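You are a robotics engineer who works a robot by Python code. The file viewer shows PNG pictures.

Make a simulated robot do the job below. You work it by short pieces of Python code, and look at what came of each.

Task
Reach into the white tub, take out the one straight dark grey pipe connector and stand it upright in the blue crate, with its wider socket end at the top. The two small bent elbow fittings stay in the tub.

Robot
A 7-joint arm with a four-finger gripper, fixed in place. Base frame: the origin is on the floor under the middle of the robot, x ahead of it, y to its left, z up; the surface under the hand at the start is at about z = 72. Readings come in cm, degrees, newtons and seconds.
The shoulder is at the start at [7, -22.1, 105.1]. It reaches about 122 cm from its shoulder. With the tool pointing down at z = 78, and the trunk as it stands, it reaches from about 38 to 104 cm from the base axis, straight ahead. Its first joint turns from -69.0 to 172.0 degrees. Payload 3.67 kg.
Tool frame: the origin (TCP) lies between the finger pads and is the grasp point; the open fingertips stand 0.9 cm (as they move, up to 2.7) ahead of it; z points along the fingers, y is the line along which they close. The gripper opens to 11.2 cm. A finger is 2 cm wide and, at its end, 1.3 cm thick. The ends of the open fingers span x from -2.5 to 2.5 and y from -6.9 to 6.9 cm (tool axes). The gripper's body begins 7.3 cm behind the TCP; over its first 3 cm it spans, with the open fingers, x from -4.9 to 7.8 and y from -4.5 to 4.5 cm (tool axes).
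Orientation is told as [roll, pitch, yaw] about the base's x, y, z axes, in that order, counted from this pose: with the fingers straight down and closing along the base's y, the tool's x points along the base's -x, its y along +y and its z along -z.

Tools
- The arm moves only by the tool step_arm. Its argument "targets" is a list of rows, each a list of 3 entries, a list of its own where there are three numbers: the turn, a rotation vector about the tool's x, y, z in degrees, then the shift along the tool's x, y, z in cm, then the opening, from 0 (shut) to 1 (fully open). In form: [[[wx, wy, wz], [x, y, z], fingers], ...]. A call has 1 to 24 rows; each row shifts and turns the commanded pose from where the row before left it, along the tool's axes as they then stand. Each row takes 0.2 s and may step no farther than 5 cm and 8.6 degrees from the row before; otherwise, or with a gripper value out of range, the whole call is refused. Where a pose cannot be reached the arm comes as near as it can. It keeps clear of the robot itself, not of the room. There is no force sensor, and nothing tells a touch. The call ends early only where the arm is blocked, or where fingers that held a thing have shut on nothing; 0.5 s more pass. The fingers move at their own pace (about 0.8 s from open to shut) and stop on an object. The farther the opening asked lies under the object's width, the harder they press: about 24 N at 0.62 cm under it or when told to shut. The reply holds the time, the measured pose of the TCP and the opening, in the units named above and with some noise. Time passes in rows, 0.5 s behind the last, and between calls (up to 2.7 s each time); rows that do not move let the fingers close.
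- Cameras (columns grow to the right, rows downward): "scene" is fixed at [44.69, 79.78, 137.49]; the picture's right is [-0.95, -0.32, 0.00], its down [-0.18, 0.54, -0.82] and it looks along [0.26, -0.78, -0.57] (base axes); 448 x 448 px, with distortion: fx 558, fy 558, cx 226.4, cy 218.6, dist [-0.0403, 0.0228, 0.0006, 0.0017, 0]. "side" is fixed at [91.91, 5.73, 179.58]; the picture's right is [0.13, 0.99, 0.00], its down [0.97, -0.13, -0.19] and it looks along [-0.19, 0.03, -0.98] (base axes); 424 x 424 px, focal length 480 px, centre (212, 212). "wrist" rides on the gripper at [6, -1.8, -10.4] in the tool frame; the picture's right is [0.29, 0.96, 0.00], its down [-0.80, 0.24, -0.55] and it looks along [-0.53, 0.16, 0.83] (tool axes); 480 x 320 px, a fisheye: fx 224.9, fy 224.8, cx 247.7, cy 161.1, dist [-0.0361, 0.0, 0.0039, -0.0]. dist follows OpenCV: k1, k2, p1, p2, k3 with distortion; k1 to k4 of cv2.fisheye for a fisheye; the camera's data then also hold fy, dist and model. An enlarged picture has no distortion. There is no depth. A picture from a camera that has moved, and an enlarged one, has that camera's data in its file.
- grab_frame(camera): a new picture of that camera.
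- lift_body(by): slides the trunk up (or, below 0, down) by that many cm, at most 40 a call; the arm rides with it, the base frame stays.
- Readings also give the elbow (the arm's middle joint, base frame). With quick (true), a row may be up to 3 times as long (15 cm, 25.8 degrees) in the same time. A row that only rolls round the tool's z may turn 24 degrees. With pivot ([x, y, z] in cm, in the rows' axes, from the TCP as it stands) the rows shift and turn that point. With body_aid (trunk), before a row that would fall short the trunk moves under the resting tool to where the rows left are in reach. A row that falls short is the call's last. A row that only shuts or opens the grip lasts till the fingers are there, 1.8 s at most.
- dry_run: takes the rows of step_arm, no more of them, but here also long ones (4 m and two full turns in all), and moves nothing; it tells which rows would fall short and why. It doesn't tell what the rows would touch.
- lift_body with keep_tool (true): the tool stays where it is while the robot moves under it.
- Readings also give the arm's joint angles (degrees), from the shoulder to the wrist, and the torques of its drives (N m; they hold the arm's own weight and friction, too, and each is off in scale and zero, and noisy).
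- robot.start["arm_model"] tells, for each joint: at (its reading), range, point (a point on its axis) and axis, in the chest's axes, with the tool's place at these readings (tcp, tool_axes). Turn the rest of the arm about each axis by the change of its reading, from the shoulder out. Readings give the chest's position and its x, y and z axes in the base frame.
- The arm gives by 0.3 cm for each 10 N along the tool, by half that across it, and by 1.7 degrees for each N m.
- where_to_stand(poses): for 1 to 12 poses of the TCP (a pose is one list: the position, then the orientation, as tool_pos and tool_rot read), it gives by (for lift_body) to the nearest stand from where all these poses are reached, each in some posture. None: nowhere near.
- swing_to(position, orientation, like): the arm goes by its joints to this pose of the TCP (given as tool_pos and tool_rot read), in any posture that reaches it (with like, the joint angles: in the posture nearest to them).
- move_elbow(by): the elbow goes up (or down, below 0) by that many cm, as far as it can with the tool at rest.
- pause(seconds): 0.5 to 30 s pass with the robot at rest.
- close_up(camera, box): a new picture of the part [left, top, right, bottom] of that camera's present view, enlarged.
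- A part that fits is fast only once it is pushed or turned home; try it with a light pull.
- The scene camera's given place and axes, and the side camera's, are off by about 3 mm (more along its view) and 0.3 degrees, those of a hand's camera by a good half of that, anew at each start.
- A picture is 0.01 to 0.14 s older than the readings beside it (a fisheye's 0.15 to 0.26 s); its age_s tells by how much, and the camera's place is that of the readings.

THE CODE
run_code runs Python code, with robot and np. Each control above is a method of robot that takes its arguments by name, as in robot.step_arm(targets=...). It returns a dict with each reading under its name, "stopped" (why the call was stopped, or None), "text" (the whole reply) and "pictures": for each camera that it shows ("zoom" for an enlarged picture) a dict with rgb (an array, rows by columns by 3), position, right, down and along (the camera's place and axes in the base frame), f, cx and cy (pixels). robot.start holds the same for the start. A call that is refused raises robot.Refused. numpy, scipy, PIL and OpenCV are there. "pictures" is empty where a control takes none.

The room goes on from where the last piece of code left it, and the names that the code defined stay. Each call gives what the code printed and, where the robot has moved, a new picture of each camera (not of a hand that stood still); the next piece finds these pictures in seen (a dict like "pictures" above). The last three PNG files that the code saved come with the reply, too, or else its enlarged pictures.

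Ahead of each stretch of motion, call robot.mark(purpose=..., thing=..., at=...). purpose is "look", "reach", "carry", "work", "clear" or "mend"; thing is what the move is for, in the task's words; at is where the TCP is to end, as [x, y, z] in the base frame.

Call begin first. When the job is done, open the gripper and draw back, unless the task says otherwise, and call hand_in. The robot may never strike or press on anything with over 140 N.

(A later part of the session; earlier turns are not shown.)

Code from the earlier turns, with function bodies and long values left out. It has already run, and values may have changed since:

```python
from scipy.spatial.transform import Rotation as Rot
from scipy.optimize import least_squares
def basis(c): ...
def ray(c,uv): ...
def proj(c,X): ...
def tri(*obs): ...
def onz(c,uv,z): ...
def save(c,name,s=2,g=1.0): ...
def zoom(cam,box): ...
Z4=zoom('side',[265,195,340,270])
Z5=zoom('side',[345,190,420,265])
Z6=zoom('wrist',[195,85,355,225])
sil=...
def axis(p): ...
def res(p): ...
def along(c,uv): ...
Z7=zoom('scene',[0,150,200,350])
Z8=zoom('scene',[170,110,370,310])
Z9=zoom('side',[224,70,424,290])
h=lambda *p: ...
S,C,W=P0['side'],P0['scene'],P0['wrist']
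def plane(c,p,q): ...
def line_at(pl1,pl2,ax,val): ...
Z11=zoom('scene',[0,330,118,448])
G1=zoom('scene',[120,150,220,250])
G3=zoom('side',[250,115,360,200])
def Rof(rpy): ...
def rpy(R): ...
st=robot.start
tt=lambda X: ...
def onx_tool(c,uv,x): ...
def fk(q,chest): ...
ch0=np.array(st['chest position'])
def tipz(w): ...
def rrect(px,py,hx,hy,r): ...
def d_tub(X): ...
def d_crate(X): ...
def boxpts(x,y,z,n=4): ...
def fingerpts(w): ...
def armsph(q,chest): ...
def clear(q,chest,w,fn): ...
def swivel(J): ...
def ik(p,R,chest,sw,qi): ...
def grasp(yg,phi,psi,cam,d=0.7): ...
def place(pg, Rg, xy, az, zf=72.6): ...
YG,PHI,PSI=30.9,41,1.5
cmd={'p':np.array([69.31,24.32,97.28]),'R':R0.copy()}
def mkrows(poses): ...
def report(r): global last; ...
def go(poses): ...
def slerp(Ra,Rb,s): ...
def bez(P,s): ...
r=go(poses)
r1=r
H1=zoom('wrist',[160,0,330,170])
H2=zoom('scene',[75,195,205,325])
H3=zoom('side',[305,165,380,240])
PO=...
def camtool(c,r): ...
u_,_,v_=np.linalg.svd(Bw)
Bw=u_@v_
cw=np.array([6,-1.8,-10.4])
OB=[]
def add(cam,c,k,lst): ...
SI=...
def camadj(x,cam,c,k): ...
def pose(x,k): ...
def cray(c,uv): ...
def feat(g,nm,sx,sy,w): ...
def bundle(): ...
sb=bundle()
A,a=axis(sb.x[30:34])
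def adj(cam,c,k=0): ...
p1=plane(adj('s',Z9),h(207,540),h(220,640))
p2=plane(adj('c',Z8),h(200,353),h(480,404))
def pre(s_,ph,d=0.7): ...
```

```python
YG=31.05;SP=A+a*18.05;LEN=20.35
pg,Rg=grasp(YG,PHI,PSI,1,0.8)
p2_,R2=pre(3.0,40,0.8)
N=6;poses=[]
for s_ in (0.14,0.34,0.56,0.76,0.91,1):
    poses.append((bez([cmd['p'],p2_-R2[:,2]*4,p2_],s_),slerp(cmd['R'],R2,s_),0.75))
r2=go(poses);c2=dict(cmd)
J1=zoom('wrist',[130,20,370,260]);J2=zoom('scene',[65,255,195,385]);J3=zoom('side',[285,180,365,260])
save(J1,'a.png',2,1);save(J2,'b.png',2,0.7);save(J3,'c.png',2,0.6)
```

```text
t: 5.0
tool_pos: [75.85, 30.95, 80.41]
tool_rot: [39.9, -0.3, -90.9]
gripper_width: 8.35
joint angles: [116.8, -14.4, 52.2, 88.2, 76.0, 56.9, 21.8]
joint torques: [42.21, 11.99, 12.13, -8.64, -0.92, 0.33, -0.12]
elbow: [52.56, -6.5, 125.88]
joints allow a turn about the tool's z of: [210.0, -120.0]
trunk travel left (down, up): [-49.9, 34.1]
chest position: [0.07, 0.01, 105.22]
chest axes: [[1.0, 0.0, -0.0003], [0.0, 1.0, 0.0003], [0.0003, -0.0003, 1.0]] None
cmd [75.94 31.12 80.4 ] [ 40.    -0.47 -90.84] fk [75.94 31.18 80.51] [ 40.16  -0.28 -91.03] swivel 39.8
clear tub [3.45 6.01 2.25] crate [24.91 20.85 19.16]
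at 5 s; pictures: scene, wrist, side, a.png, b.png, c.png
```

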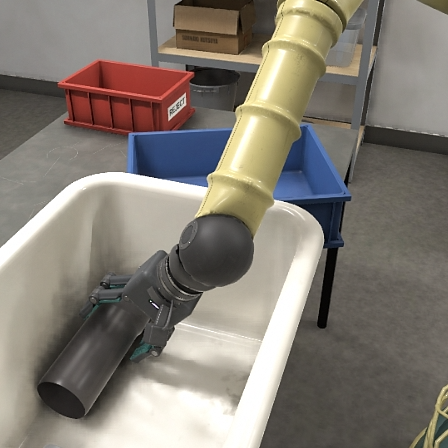

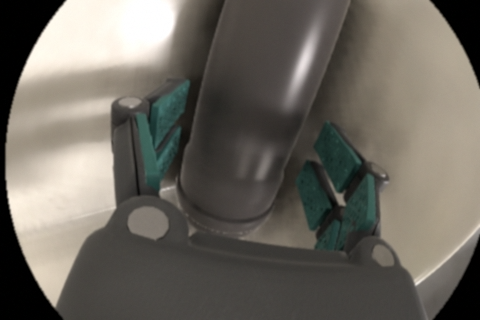

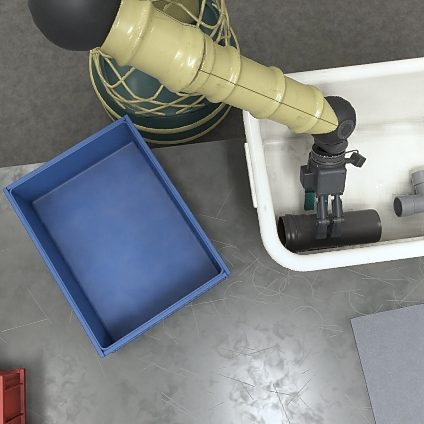

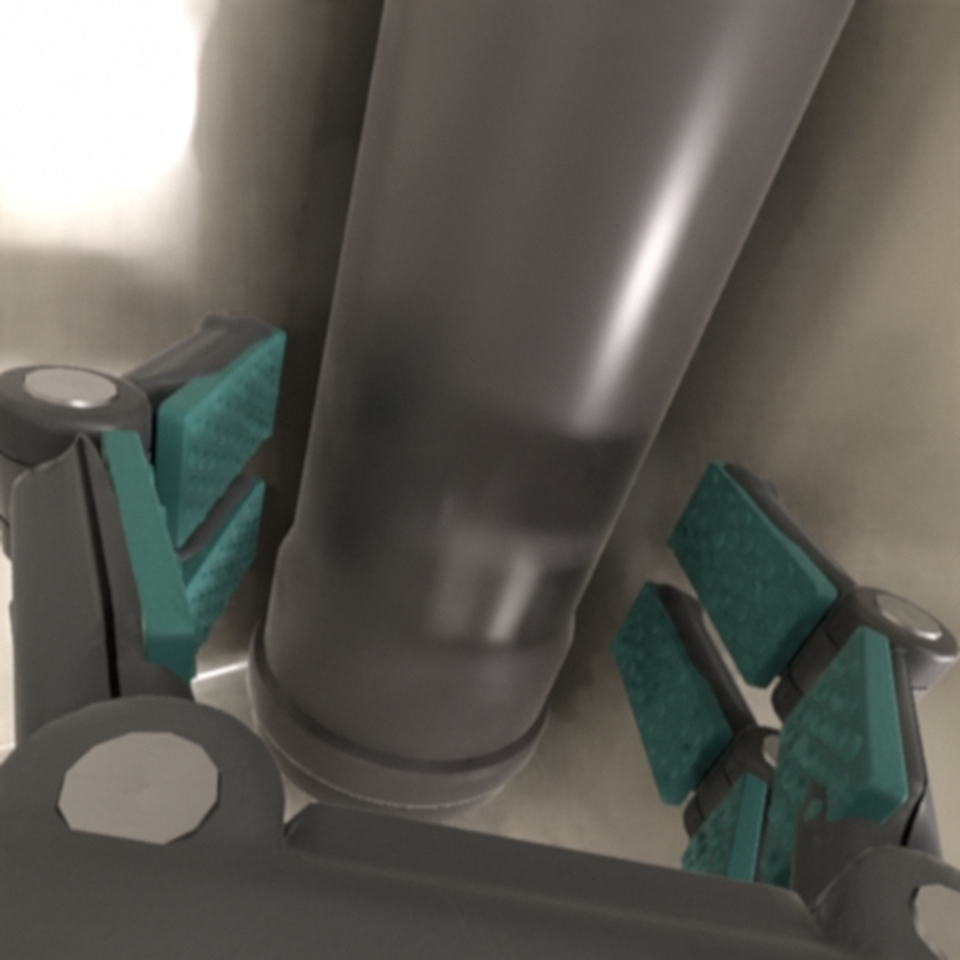

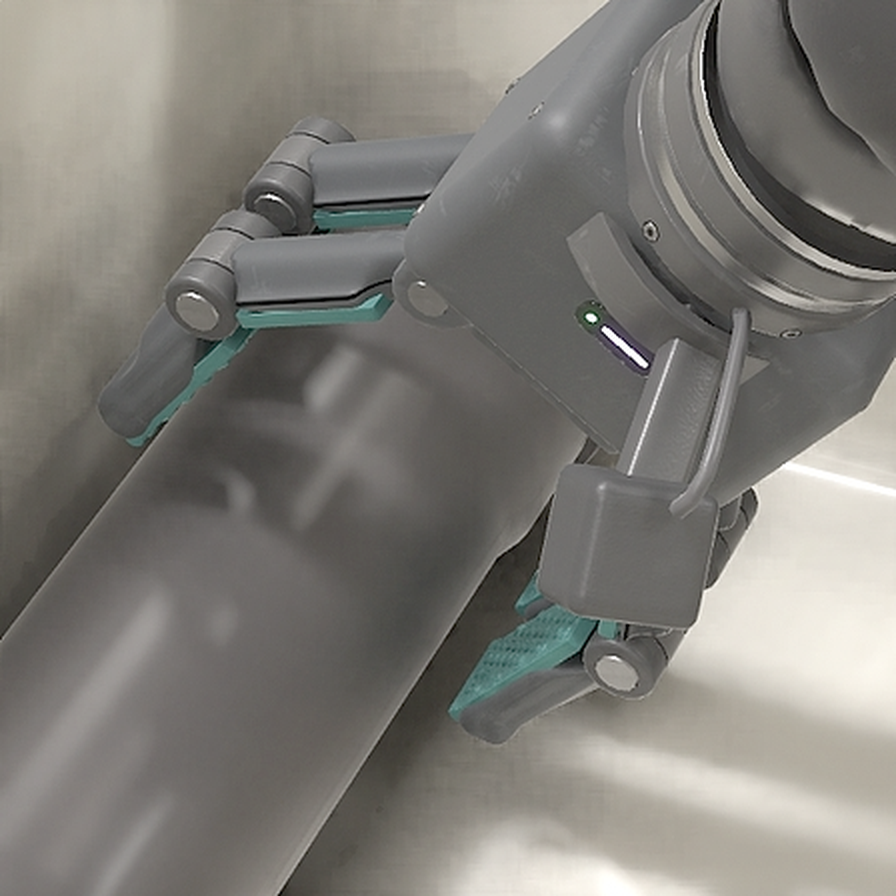

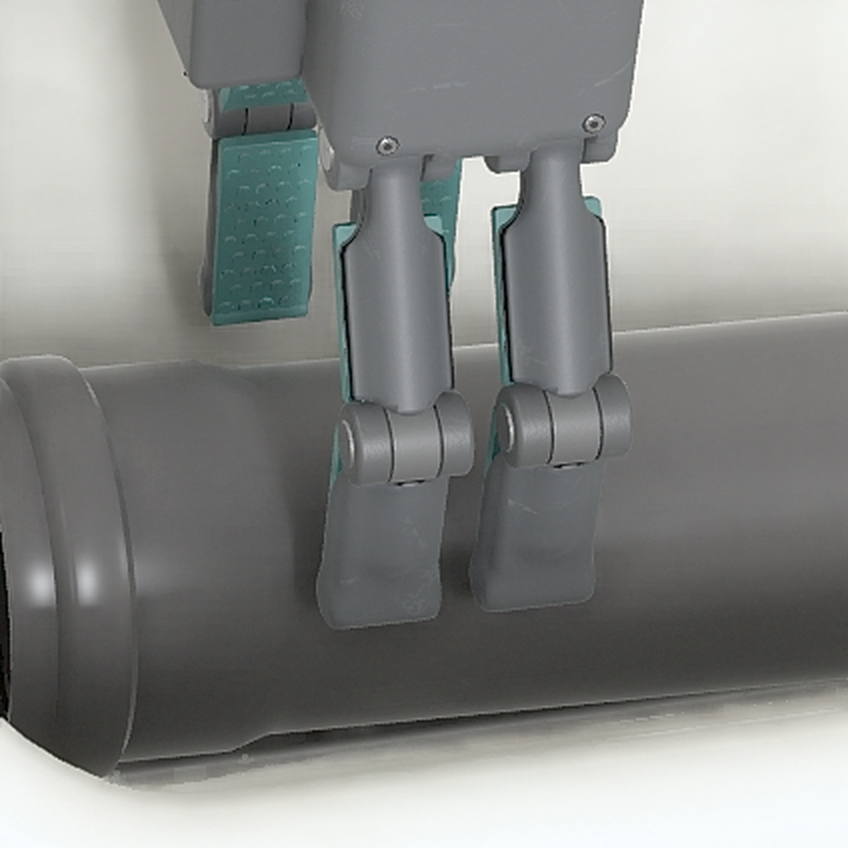

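```python
PO[2]=(np.array([75.91,31.08,80.43]),Rof([40.02,-0.36,-90.92]),8.38)
add('w',J1,2,[('t',1,-1,(285,333)),('i',1,-1,(272,433)),('i',-1,-1,(265,482)),('t',-1,-1,(254,561)),('t',1,1,(713,463)),('i',1,1,(668,542)),('i',-1,1,(647,584)),('t',-1,1,(611,646)),('k',1,-1,(71,387)),('k',1,1,(909,617)),('b',1,-1,(139,787))])
add('c',J2,2,[('k',1,1,(197,312)),('k',1,-1,(617,674)),('b',1,1,(427,298)),('t',1,1,(136,447)),('t',1,-1,(449,713))])
add('s',J3,2,[('k',-1,1,(345,441)),('s',-1,1,(388,146)),('s',1,1,(594,124)),('t',-1,-1,(213,325)),('i',-1,-1,(307,317))])
SI+=[('w',J1,2,h(*p)) for p in [(383,3),(297,510),(853,3),(582,595)]]
sb=bundle()
A,a=axis(sb.x[30:34])
p,R,w=pose(sb.x,2);print('pose est',p,rpy(R),'minus cmd',p-cmd['p'])
At=R.T@(A-p);at=R.T@a
for xx in (-2.5,0,2.5):print(At+at*(xx-At[0])/at[0])
```

```text
cams [[-0.07 -0.16  0.16  0.08  0.08  0.11]
 [ 0.17  0.04  0.7  -0.02 -0.17  0.28]
 [ 0.05 -0.13  0.44 -0.    0.04 -0.01]]
grip [ 2.63  2.79 -7.72  2.61  1.28  5.54  4.83  2.47  0.53  1.88  4.1  -8.68]
pipe [78.59 77.13 79.23 76.47  3.72] [0.06 0.1  0.07 0.11 0.01]
poses [ 0.02  0.07  0.   -0.01 -0.03  0.02  0.01 -0.06 -0.03  0.14  0.01 -0.06
 -0.02  0.    0.04 -0.06 -0.    0.07]
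rms 0.5440929674511203 2.083097494788359
tips [(11.2, np.float64(0.85)), (9, np.float64(1.78)), (8.4, np.float64(1.96)), (7.5, np.float64(2.18)), (3, np.float64(2.65))]
pose est [75.89 31.08 80.47] [ 40.08  -0.32 -90.97] minus cmd [-0.05 -0.04  0.08]
[-2.5  -0.05  4.5 ]
[ 0.   -0.07  4.57]
[ 2.5  -0.08  4.65]
at 5 s; pictures: none, as the robot has not moved
```

```python
pg,Rg=grasp(YG,41,1.0,1,0.85)
off=np.array([0.04,0.03,-0.06]);pg=pg+off
poses=[(cmd['p']+(pg-cmd['p'])*s_,slerp(cmd['R'],Rg,s_),0.75) for s_ in (0.35,0.7,0.92,1)]
r3=go(poses);c3=dict(cmd)
K1=zoom('wrist',[130,20,370,260]);K2=zoom('scene',[55,265,185,395]);K3=zoom('side',[285,185,365,265])
save(K1,'a.png',2,1);save(K2,'b.png',2,0.7);save(K3,'c.png',2,0.6)
```

```text
t: 6.2
tool_pos: [77.95, 31.08, 77.91]
tool_rot: [40.8, -1.1, -91.0]
gripper_width: 8.35
joint angles: [112.1, -13.8, 52.8, 85.1, 72.1, 58.9, 20.1]
joint torques: [42.75, 10.09, 12.7, -8.1, -0.88, 0.43, -0.13]
elbow: [54.08, -6.93, 121.78]
joints allow a turn about the tool's z of: [210.0, -120.0]
trunk travel left (down, up): [-49.9, 34.1]
chest position: [0.06, 0.03, 105.22]
chest axes: [[1.0, 0.0, -0.0002], [0.0, 1.0, 0.0001], [0.0002, -0.0001, 1.0]] None
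cmd [77.94 31.12 77.88] [ 41.01  -1.14 -91.19] fk [77.91 31.17 77.99] [ 40.88  -1.09 -90.92] swivel 43.6
clear tub [ 2.23  5.73 -0.05] crate [23.11 19.73 18.98]
at 6 s; pictures: scene, wrist, side, a.png, b.png, c.png
```

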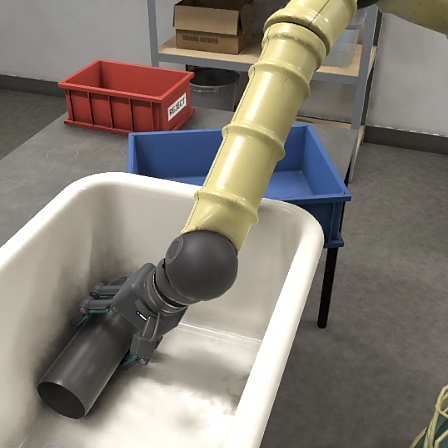

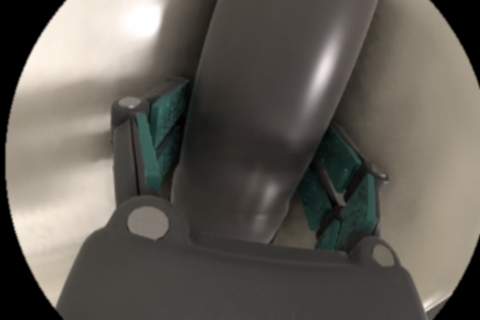

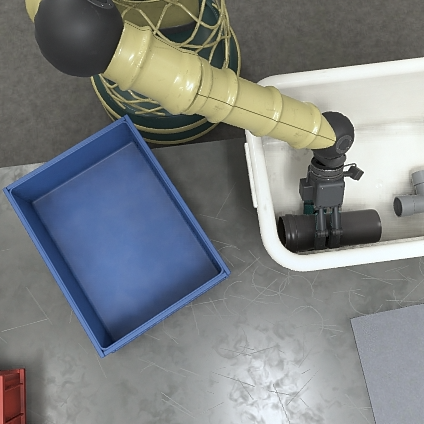

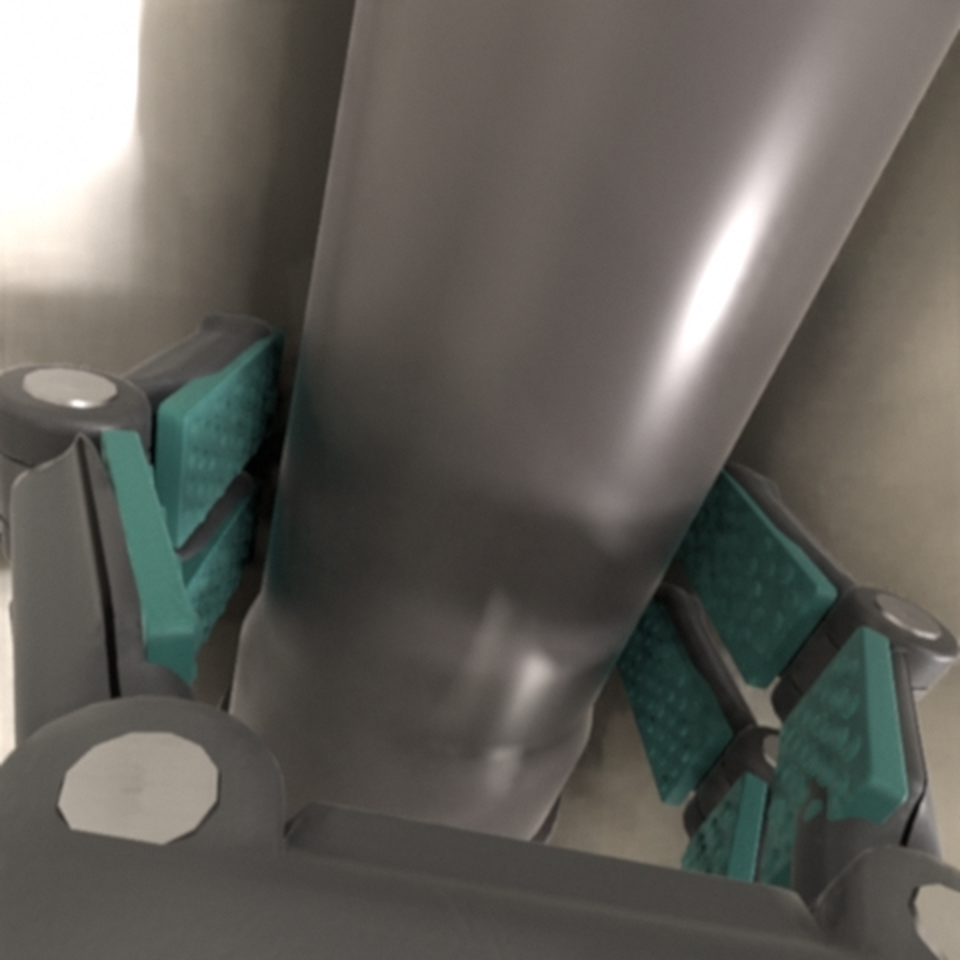

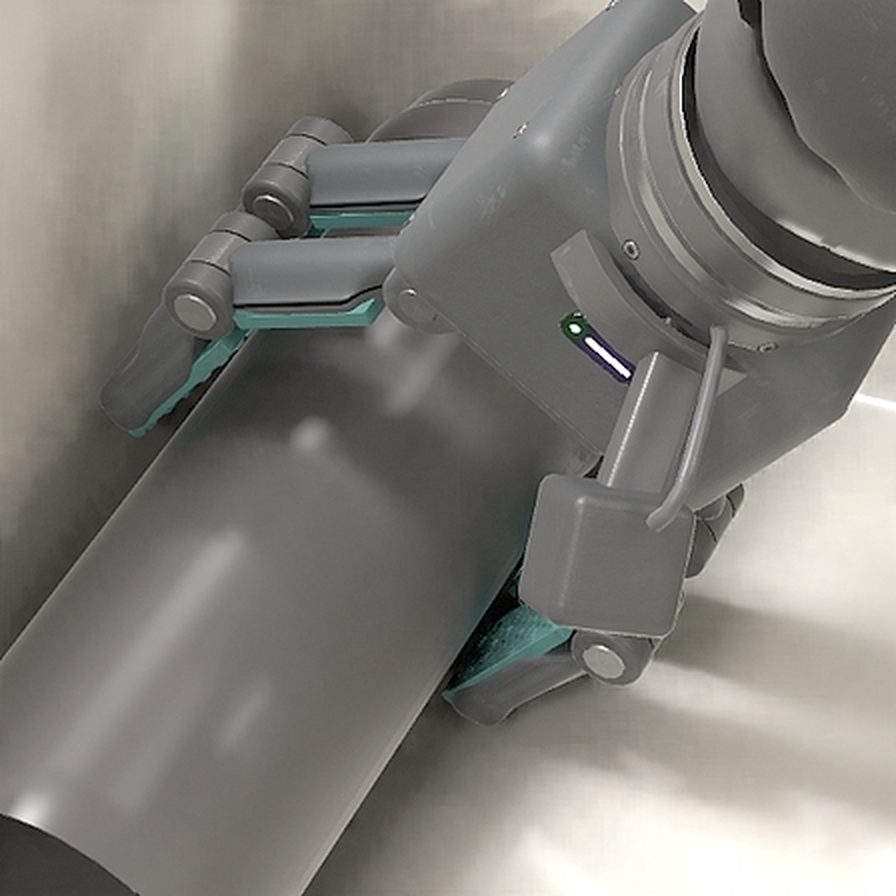

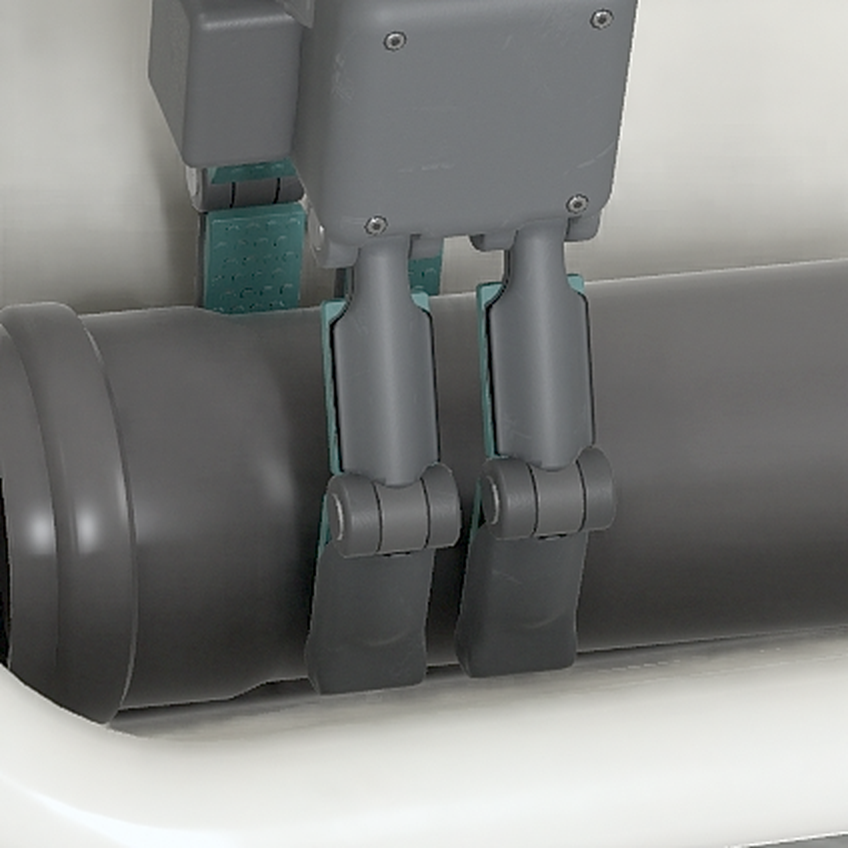

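```python
r4=go([(cmd['p'],cmd['R'],0.0)])
L1=zoom('wrist',[130,20,370,260]);L2=zoom('scene',[55,265,185,395]);L3=zoom('side',[285,185,365,265])
save(L1,'a.png',2,1);save(L2,'b.png',2,0.7);save(L3,'c.png',2,0.6)
```

```text
t: 7.1
tool_pos: [77.98, 31.09, 77.88]
tool_rot: [41.0, -1.1, -91.5]
gripper_width: 7.45
joint angles: [112.0, -13.9, 52.7, 85.0, 72.0, 59.2, 20.5]
joint torques: [42.93, 10.23, 12.32, -8.18, -1.08, 0.32, -0.05]
elbow: [53.56, -6.93, 122.11]
joints allow a turn about the tool's z of: [210.0, -120.0]
trunk travel left (down, up): [-49.9, 34.1]
chest position: [0.06, 0.03, 105.22]
chest axes: [[1.0, 0.0, -0.0002], [0.0, 1.0, 0.0001], [0.0002, -0.0001, 1.0]] None
cmd [77.94 31.12 77.88] [ 41.01  -1.14 -91.19] fk [77.96 31.09 77.88] [ 41.05  -1.13 -91.36] swivel 43.6
clear tub [ 2.13  5.69 -0.04] crate [23.04 19.68 18.86]
at 7 s; pictures: scene, wrist, side, a.png, b.png, c.png
```

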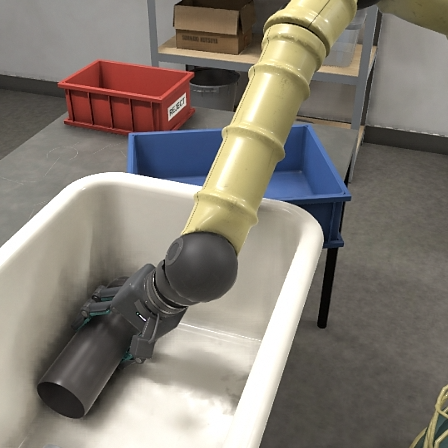

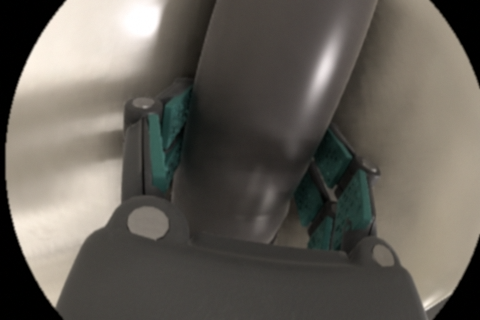

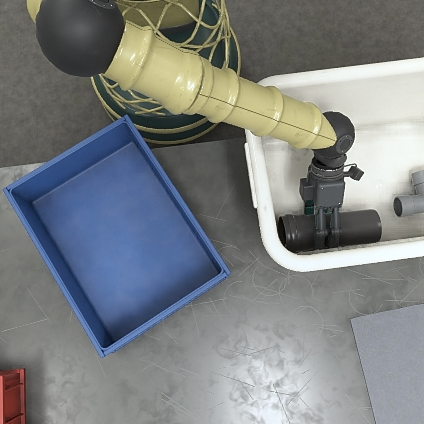

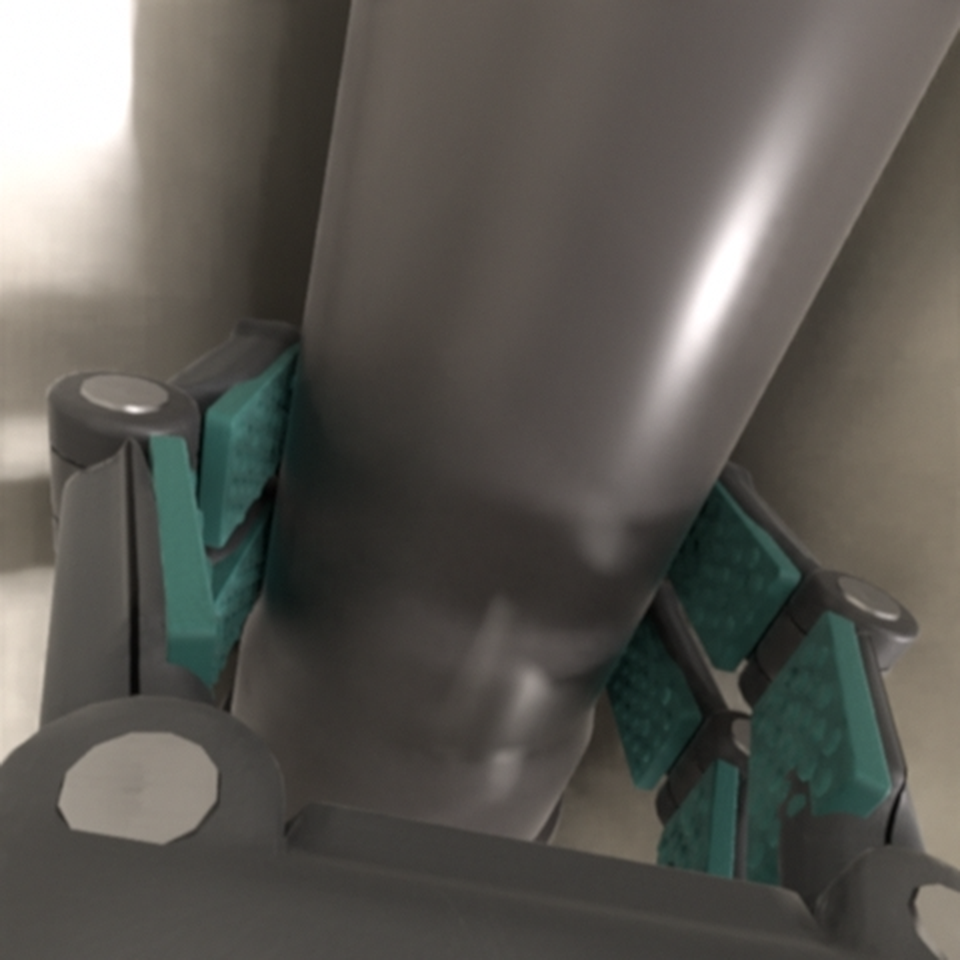

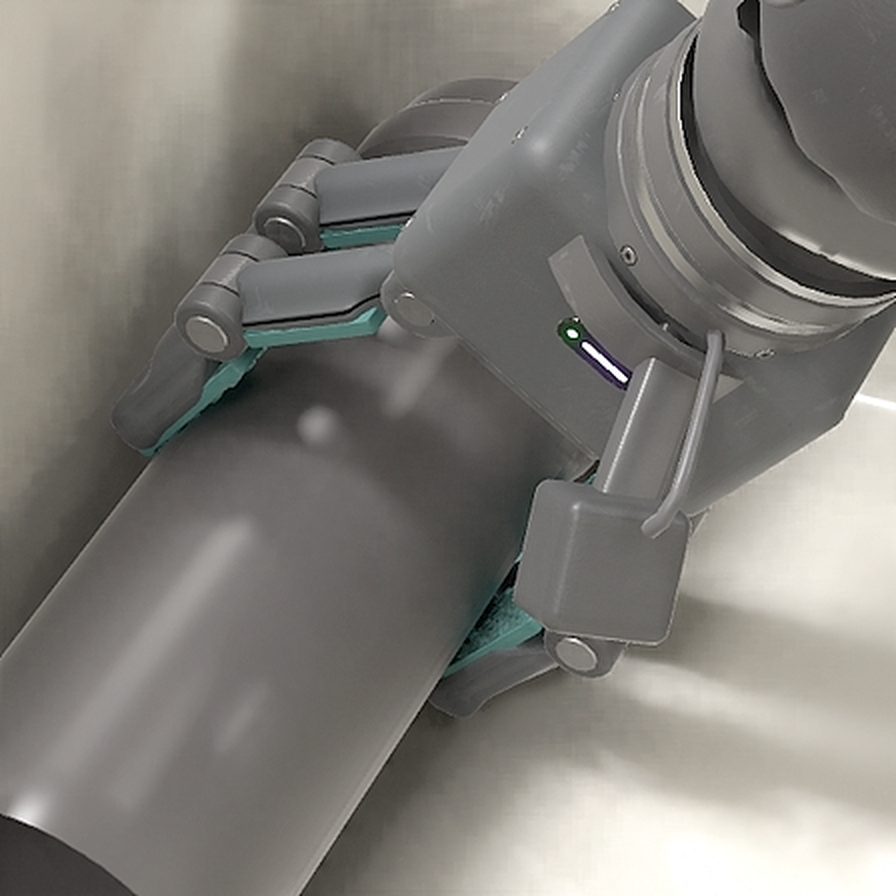

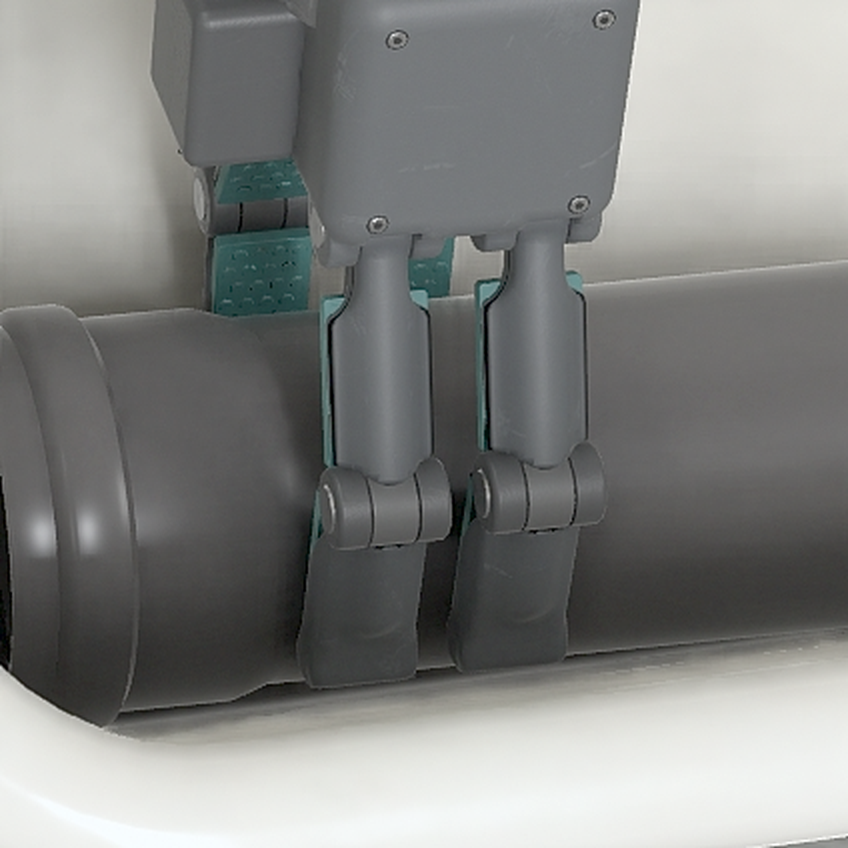

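```python
Sa=adj('s',S)
cr=np.array([onz(Sa,h(*p),83.8) for p in [(246,235),(7,379),(205,714),(461,546)]])[:,:2];print(cr)
CC=cr.mean(0);cu=(cr[3]-cr[0]+cr[2]-cr[1]);print(np.linalg.norm(cu)/2,np.linalg.norm(cr[0]-cr[1]),np.linalg.norm(cr[3]-cr[2]));cu/=np.linalg.norm(cu);cv=np.array([-cu[1],cu[0]]);AZ=np.degrees(np.arctan2(cu[1],cu[0]));print(CC,AZ)
# pipe in the tool frame from the wrist camera
ow=cw+Bw.T@sb.x[:3];BW=Rot.from_rotvec(np.radians(sb.x[3:6])).as_matrix()@Bw
def pipe_tool(c,uvs,rad=3.72):
    ds=[BW.T@cray(c,uv) for uv in uvs]
    def f(x):
        P=np.array([0,x[0],x[1]]);d=np.array([1,x[2],x[3]]);return [abs((ow-P)@np.cross(d,e))/np.linalg.norm(np.cross(d,e))-rad for e in ds]
    x=least_squares(f,[0,1.3,0,0]).x;d=np.array([1,x[2],x[3]]);return np.array([0,x[0],x[1]]),d/np.linalg.norm(d)
Pt,dt=pipe_tool(L1,[h(352,3),h(268,580),h(958,32),h(603,685)]);print(Pt,np.degrees(dt[1:]))
SP=A+a*18.05
SPt=Rg.T@(SP-pg);at=Rg.T@a;print(SPt,np.degrees(at[1:]))
def pipepts():
    e1=np.cross(at,[0,0,1]);e1/=np.linalg.norm(e1);e2=np.cross(at,e1)
    return np.array([SPt-at*l+r_*(np.cos(t)*e1+np.sin(t)*e2) for l,r_ in ((0,3.75),(4,3.75),(8,3.75),(12,3.75),(16,4),(18.5,4.35),(20.35,4.05)) for t in np.arange(16)*np.pi/8])
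def place2(xy,az,zf):
    u=-at;f=np.array([0,0,1.])-u*u[2];f/=np.linalg.norm(f);F=np.c_[f,np.cross(u,f),u]
    R=Rot.from_euler('z',az,degrees=True).as_matrix()@F.T
    return np.r_[xy,zf]-R@SPt,R
for (uu,vv,da) in [(11.5,0,0),(11.5,-3.5,-18),(11.5,-4.5,-25),(11.5,3.5,18),(11.5,4.5,25),(11,-4,-22)]:
    p,R=place2(CC+cu*uu+cv*vv,AZ+da,72.4)
    print(uu,vv,da,p,[ (sw,np.array(clear(ik(p,R,ch0,sw,np.array([118,20,27,114,-10,70,-30.]))[0],ch0,10,d_crate)).round(1).tolist()) for sw in (20,35,50,65)])
```

```text
[[ 50.42  -7.74]
 [ 62.78 -33.45]
 [ 98.28 -16.23]
 [ 85.66  10.22]]
39.49741896911659 28.526633502598525 29.31437938790582
[ 74.28 -11.8 ] 26.44736435981788
[0.   0.   1.47] [-0.62 -0.16]
[11.96  0.01  1.48] [-0.  1.]
11.5 0 0 [83.44 -7.25 84.38] [(20, [1.8, 3.1, 6.1]), (35, [1.8, 3.1, 6.1]), (50, [1.3, 3.1, 6.1]), (65, [0.3, 3.1, 6.1])]
11.5 -3.5 -18 [ 84.88 -10.01  84.38] [(20, [3.0, 3.1, 3.8]), (35, [2.8, 3.1, 3.8]), (50, [2.4, 3.1, 3.8]), (65, [1.3, 3.1, 3.8])]
11.5 -4.5 -25 [ 85.31 -10.75  84.38] [(20, [3.3, 3.1, 3.0]), (35, [3.3, 3.1, 3.0]), (50, [3.3, 3.1, 3.0]), (65, [2.1, 3.1, 3.0])]
11.5 3.5 18 [82.12 -4.44 84.38] [(20, [3.0, 3.1, 3.8]), (35, [2.6, 3.1, 3.8]), (50, [2.0, 3.1, 3.8]), (65, [0.8, 3.1, 3.8])]
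11.5 4.5 25 [81.79 -3.65 84.38] [(20, [3.3, 3.1, 3.0]), (35, [3.3, 3.1, 3.0]), (50, [2.6, 3.1, 3.0]), (65, [1.5, 3.1, 3.0])]
11 -4 -22 [ 84.65 -10.59  84.38] [(20, [3.0, 3.1, 3.4]), (35, [2.9, 3.1, 3.4]), (50, [2.5, 3.1, 3.4]), (65, [1.4, 3.1, 3.4])]
at 7 s; pictures: none, as the robot has not moved
```

```python
XY=CC+cu*11.3+cv*-4.5;AZP=AZ-25
pp,Rp=place2(XY,AZP,72.5);print(pp,XY)
robot.mark(purpose='carry',thing='straight dark grey pipe connector',at=pp.round(1).tolist())
_,Rl=grasp(YG,38,1.0,1)
pl=pg+np.array([-1.6,0.9,7.0])
poses=[(pg+np.array(d),slerp(Rg,Rl,s_),0.0) for d,s_ in (((-0.35,0.15,0.7),0.1),((-0.9,0.45,2.4),0.35),((-1.3,0.7,4.7),0.7),((-1.6,0.9,7.0),1))]
for p,R,g in poses:
    q,e=ik(p,R,ch0,44,np.array(r4['joint angles']));print(np.array(clear(q,ch0,7.5,d_tub)),d_tub(p+pipepts()@R.T).min().round(2))
r5=go(poses)
M1=zoom('wrist',[130,20,370,260]);save(M1,'a.png',2,1)
```

```text
[ 85.13 -10.84  84.48] [ 86.41 -10.8 ]
[2.75 5.95 0.56] 0.53
[4.26 6.48 1.25] 1.25
[5.15 7.05 1.85] 1.8
[6.34 7.57 2.35] 2.3
t: 8.5
tool_pos: [76.36, 32.01, 84.92]
tool_rot: [38.3, -1.3, -91.2]
gripper_width: 7.45
joint angles: [116.5, -12.1, 57.8, 86.1, 79.5, 61.9, 14.4]
joint torques: [42.88, 12.16, 13.85, -9.26, -1.08, 0.35, -0.13]
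elbow: [52.68, -8.44, 125.89]
joints allow a turn about the tool's z of: [210.0, -180.0]
trunk travel left (down, up): [-49.9, 34.1]
chest position: [0.07, 0.04, 105.22]
chest axes: [[1.0, 0.0, -0.0003], [0.0, 1.0, 0.0], [0.0003, 0.0, 1.0]] None
cmd [76.34 32.02 84.88] [ 38.01  -1.11 -91.23] fk [76.36 31.99 85.02] [ 38.28  -1.32 -91.29] swivel 45.0
clear tub [6.33 7.58 2.36] crate [27.04 22.7  19.96]
at 9 s; pictures: scene, wrist, side, a.png
```

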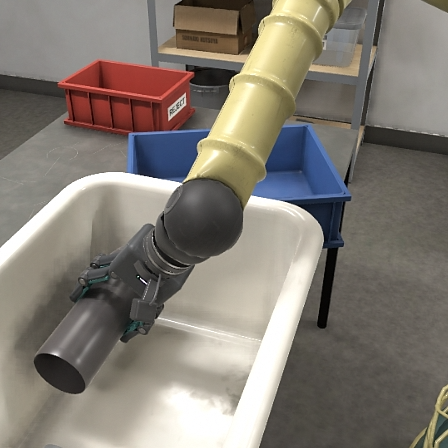

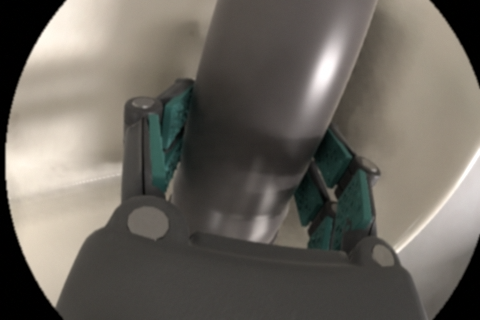

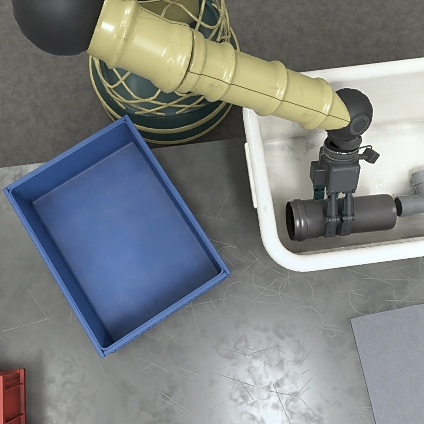

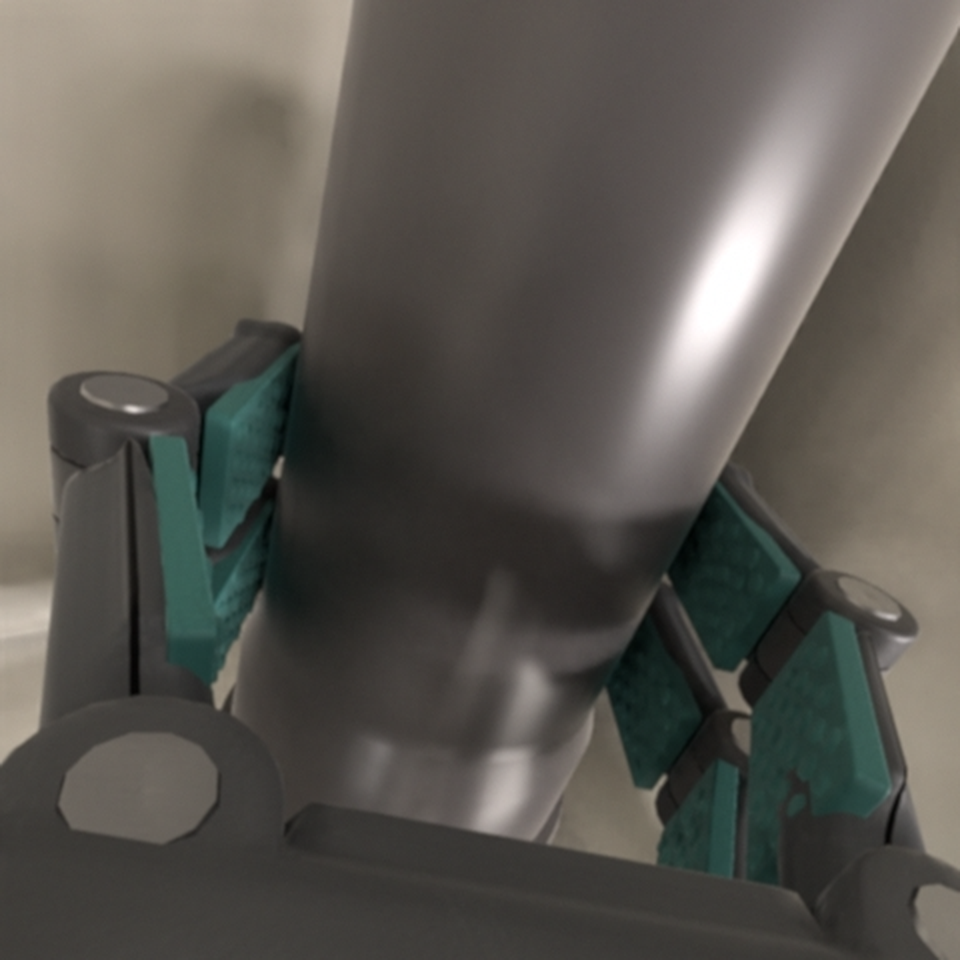

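```python
pe=pp+[0,0,8.0]
ctrl=[cmd['p'],[74.5,33.5,108],[77,30,120],[82,5,124],[pe[0],pe[1]-1,113],pe]
ss=np.linspace(0,1,400);cur=np.array([bez(ctrl,s_) for s_ in ss]);L_=np.r_[0,np.cumsum(np.linalg.norm(np.diff(cur,axis=0),axis=1))]
v=np.r_[0.35,0.7,np.ones(19),0.8,0.55,0.25];fr=np.cumsum(v)/v.sum();print(L_[-1],L_[-1]/v.sum())
wv=np.r_[0.05,0.2,0.45,0.75,np.ones(13),0.8,0.5,0.2,0,0,0,0];wf=np.cumsum(wv)/wv.sum()
poses=[(bez(ctrl,np.interp(f_*L_[-1],L_,ss)),slerp(cmd['R'],Rp,w_),0.0) for f_,w_ in zip(fr,wf)]
qs={sw:np.array(r5['joint angles']) for sw in (25,45,65)}
for p,R,g in poses:
    o=[]
    for sw in qs:
        qs[sw],e=ik(p,R,ch0,sw,qs[sw]);o.append((min(clear(qs[sw],ch0,7.5,d_tub)),min(clear(qs[sw],ch0,7.5,d_crate))))
    X=p+pipepts()@R.T
    print(p.round(1),qs[45].round(0),np.min(o,0).round(1),d_tub(X).min().round(1),d_crate(X).min().round(1),fk(qs[45],ch0)[2][3].round(0))
rows=mkrows(poses);print(max(np.linalg.norm(r[0]) for r in rows))
print(robot.dry_run(targets=rows)['text'])
```

```text
81.40594797444362 3.760089975724879
[76.2 32.1 86.2] [117. -12.  58.  86.  81.  62.  13.] [ 2.6 20.3] 2.5 14.2 [ 53.  -8. 127.]
[76.1 32.2 88.8] [119. -12.  60.  86.  82.  64.  11.] [ 3.1 21. ] 3.0 14.6 [ 52.  -9. 128.]
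[75.9 32.2 92.6] [121. -11.  62.  86.  83.  66.   7.] [ 3.7 22.3] 3.4 15.5 [ 51.  -9. 130.]
[75.8 32.  96.3] [123. -11.  63.  86.  83.  69.   3.] [ 4.4 22.9] 3.5 17.1 [ 50.  -9. 131.]
[ 75.9  31.5 100. ] [125. -10.  65.  86.  82.  73.  -3.] [ 6.7 23.6] 3.4 19.3 [ 49. -10. 133.]
[ 76.1  30.6 103.7] [126.  -9.  66.  87.  80.  76.  -9.] [ 8.1 24.6] 5.9 22.0 [ 49. -10. 134.]
[ 76.4  29.  107.1] [128.  -8.  67.  88.  78.  78. -14.] [ 9.  25.7] 6.9 24.6 [ 48. -12. 136.]
[ 76.9  26.9 110.1] [130.  -6.  68.  89.  76.  80. -20.] [10.7 27. ] 7.8 27.1 [ 48. -14. 137.]
[ 77.6  24.2 112.7] [131.  -3.  67.  92.  73.  81. -25.] [11.4 27.4] 8.7 27.8 [ 47. -16. 138.]
[ 78.3  21.1 114.6] [132.   0.  67.  95.  69.  81. -30.] [12.8 27.3] 9.2 26.6 [ 47. -19. 139.]
[ 79.1  17.6 115.8] [133.   4.  65.  98.  65.  80. -34.] [14.2 27.3] 8.6 24.3 [ 46. -22. 140.]
[ 79.9  14.  116.4] [134.   7.  63. 102.  60.  79. -38.] [14.5 27.3] 8.1 22.1 [ 45. -25. 140.]
[ 80.7  10.3 116.5] [135.  10.  61. 106.  55.  78. -41.] [14.1 27.4] 8.3 20.4 [ 45. -28. 140.]
[ 81.5   6.7 116. ] [135.  14.  58. 109.  49.  76. -43.] [14.6 25.1] 9.6 19.3 [ 44. -32. 140.]
[ 82.2   3.2 114.9] [136.  17.  55. 112.  42.  74. -45.] [15.  23.1] 10.1 18.4 [ 44. -34. 140.]
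[ 82.9  -0.2 113.3] [136.  20.  51. 115.  34.  73. -47.] [16.4 21.4] 11.7 16.9 [ 44. -37. 139.]
[ 83.5  -3.2 111.2] [135.  22.  47. 117.  26.  71. -48.] [18.4 19.7] 14.5 15.1 [ 44. -39. 138.]
[ 84.1  -5.9 108.6] [133.  24.  43. 119.  18.  71. -49.] [18.6 17.3] 17.5 12.7 [ 44. -41. 137.]
[ 84.5  -8.  105.5] [131.  26.  41. 119.  12.  71. -48.] [19.1 15.4] 20.4 9.9 [ 45. -43. 135.]
[ 84.8  -9.5 102.1] [129.  27.  39. 119.   7.  72. -47.] [19.8 13.7] 22.1 6.8 [ 46. -44. 133.]
[ 85.  -10.5  98.5] [126.  27.  37. 119.   3.  74. -46.] [20.5 11.5] 23.1 4.1 [ 47. -44. 130.]
[ 85.1 -10.8  95.5] [123.  27.  37. 118.   1.  75. -45.] [20.9  9.7] 23.3 3.3 [ 48. -44. 129.]
[ 85.1 -10.9  93.4] [121.  26.  36. 118.  -0.  76. -44.] [20.8  7.9] 23.1 3.3 [ 49. -43. 127.]
[ 85.1 -10.8  92.5] [120.  26.  36. 117.  -1.  77. -44.] [20.9  7.1] 23.0 3.3 [ 50. -43. 126.]
6.326307269439592
every row is in reach
at 9 s; pictures: scene, wrist, side
```

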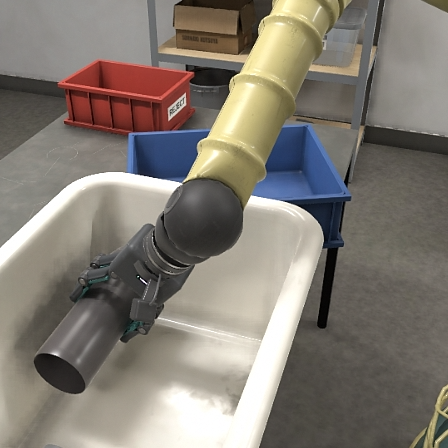

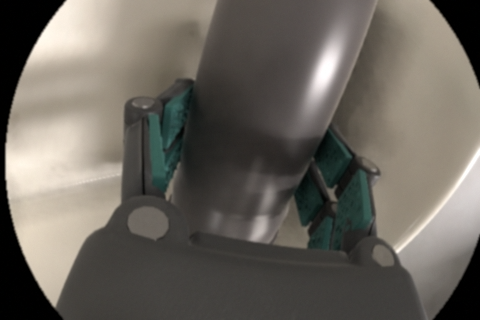

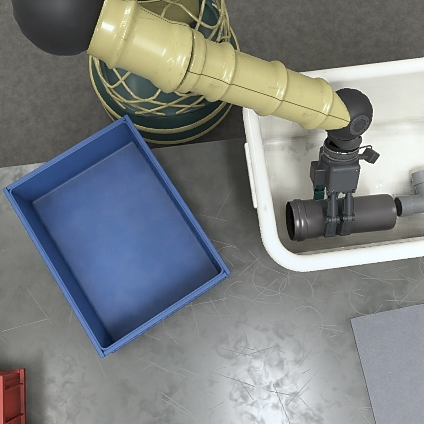

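```python
r6=go(poses);c6=dict(cmd)
N1=zoom('wrist',[130,20,370,260]);save(N1,'a.png',2,1)
c_=proj(C,np.r_[XY,88])[0];N2=zoom('scene',[c_[0]-70,c_[1]-80,c_[0]+110,c_[1]+100]);save(N2,'b.png',2,0.7)
c_=proj(S,np.r_[XY,88])[0];N3=zoom('side',[c_[0]-70,c_[1]-90,c_[0]+70,c_[1]+50]);save(N3,'c.png',2,0.7)
```

```text
t: 13.8
tool_pos: [84.91, -10.9, 92.51]
tool_rot: [19.4, -89.2, -18.1]
gripper_width: 7.45
joint angles: [128.2, 12.9, 22.9, 117.7, 3.8, 76.7, -26.2]
joint torques: [41.01, -0.46, 7.99, -6.93, -0.98, 1.65, -0.11]
elbow: [48.86, -32.26, 133.92]
joints allow a turn about the tool's z of: [300.0, -70.0]
trunk travel left (down, up): [-49.9, 34.1]
chest position: [0.0, -0.14, 105.08]
chest axes: [[1.0, -0.0001, -0.0003], [0.0001, 1.0, 0.0004], [0.0003, -0.0004, 1.0]] None
cmd [ 85.13 -10.84  92.48] [  0.   -89.     1.45] fk [ 84.87 -10.99  92.59] [ 23.73 -89.19 -22.45] swivel 26.3
clear tub [23.05 22.46 21.06] crate [7.25 9.2  7.16]
at 14 s; pictures: scene, wrist, side, a.png, b.png, c.png
```

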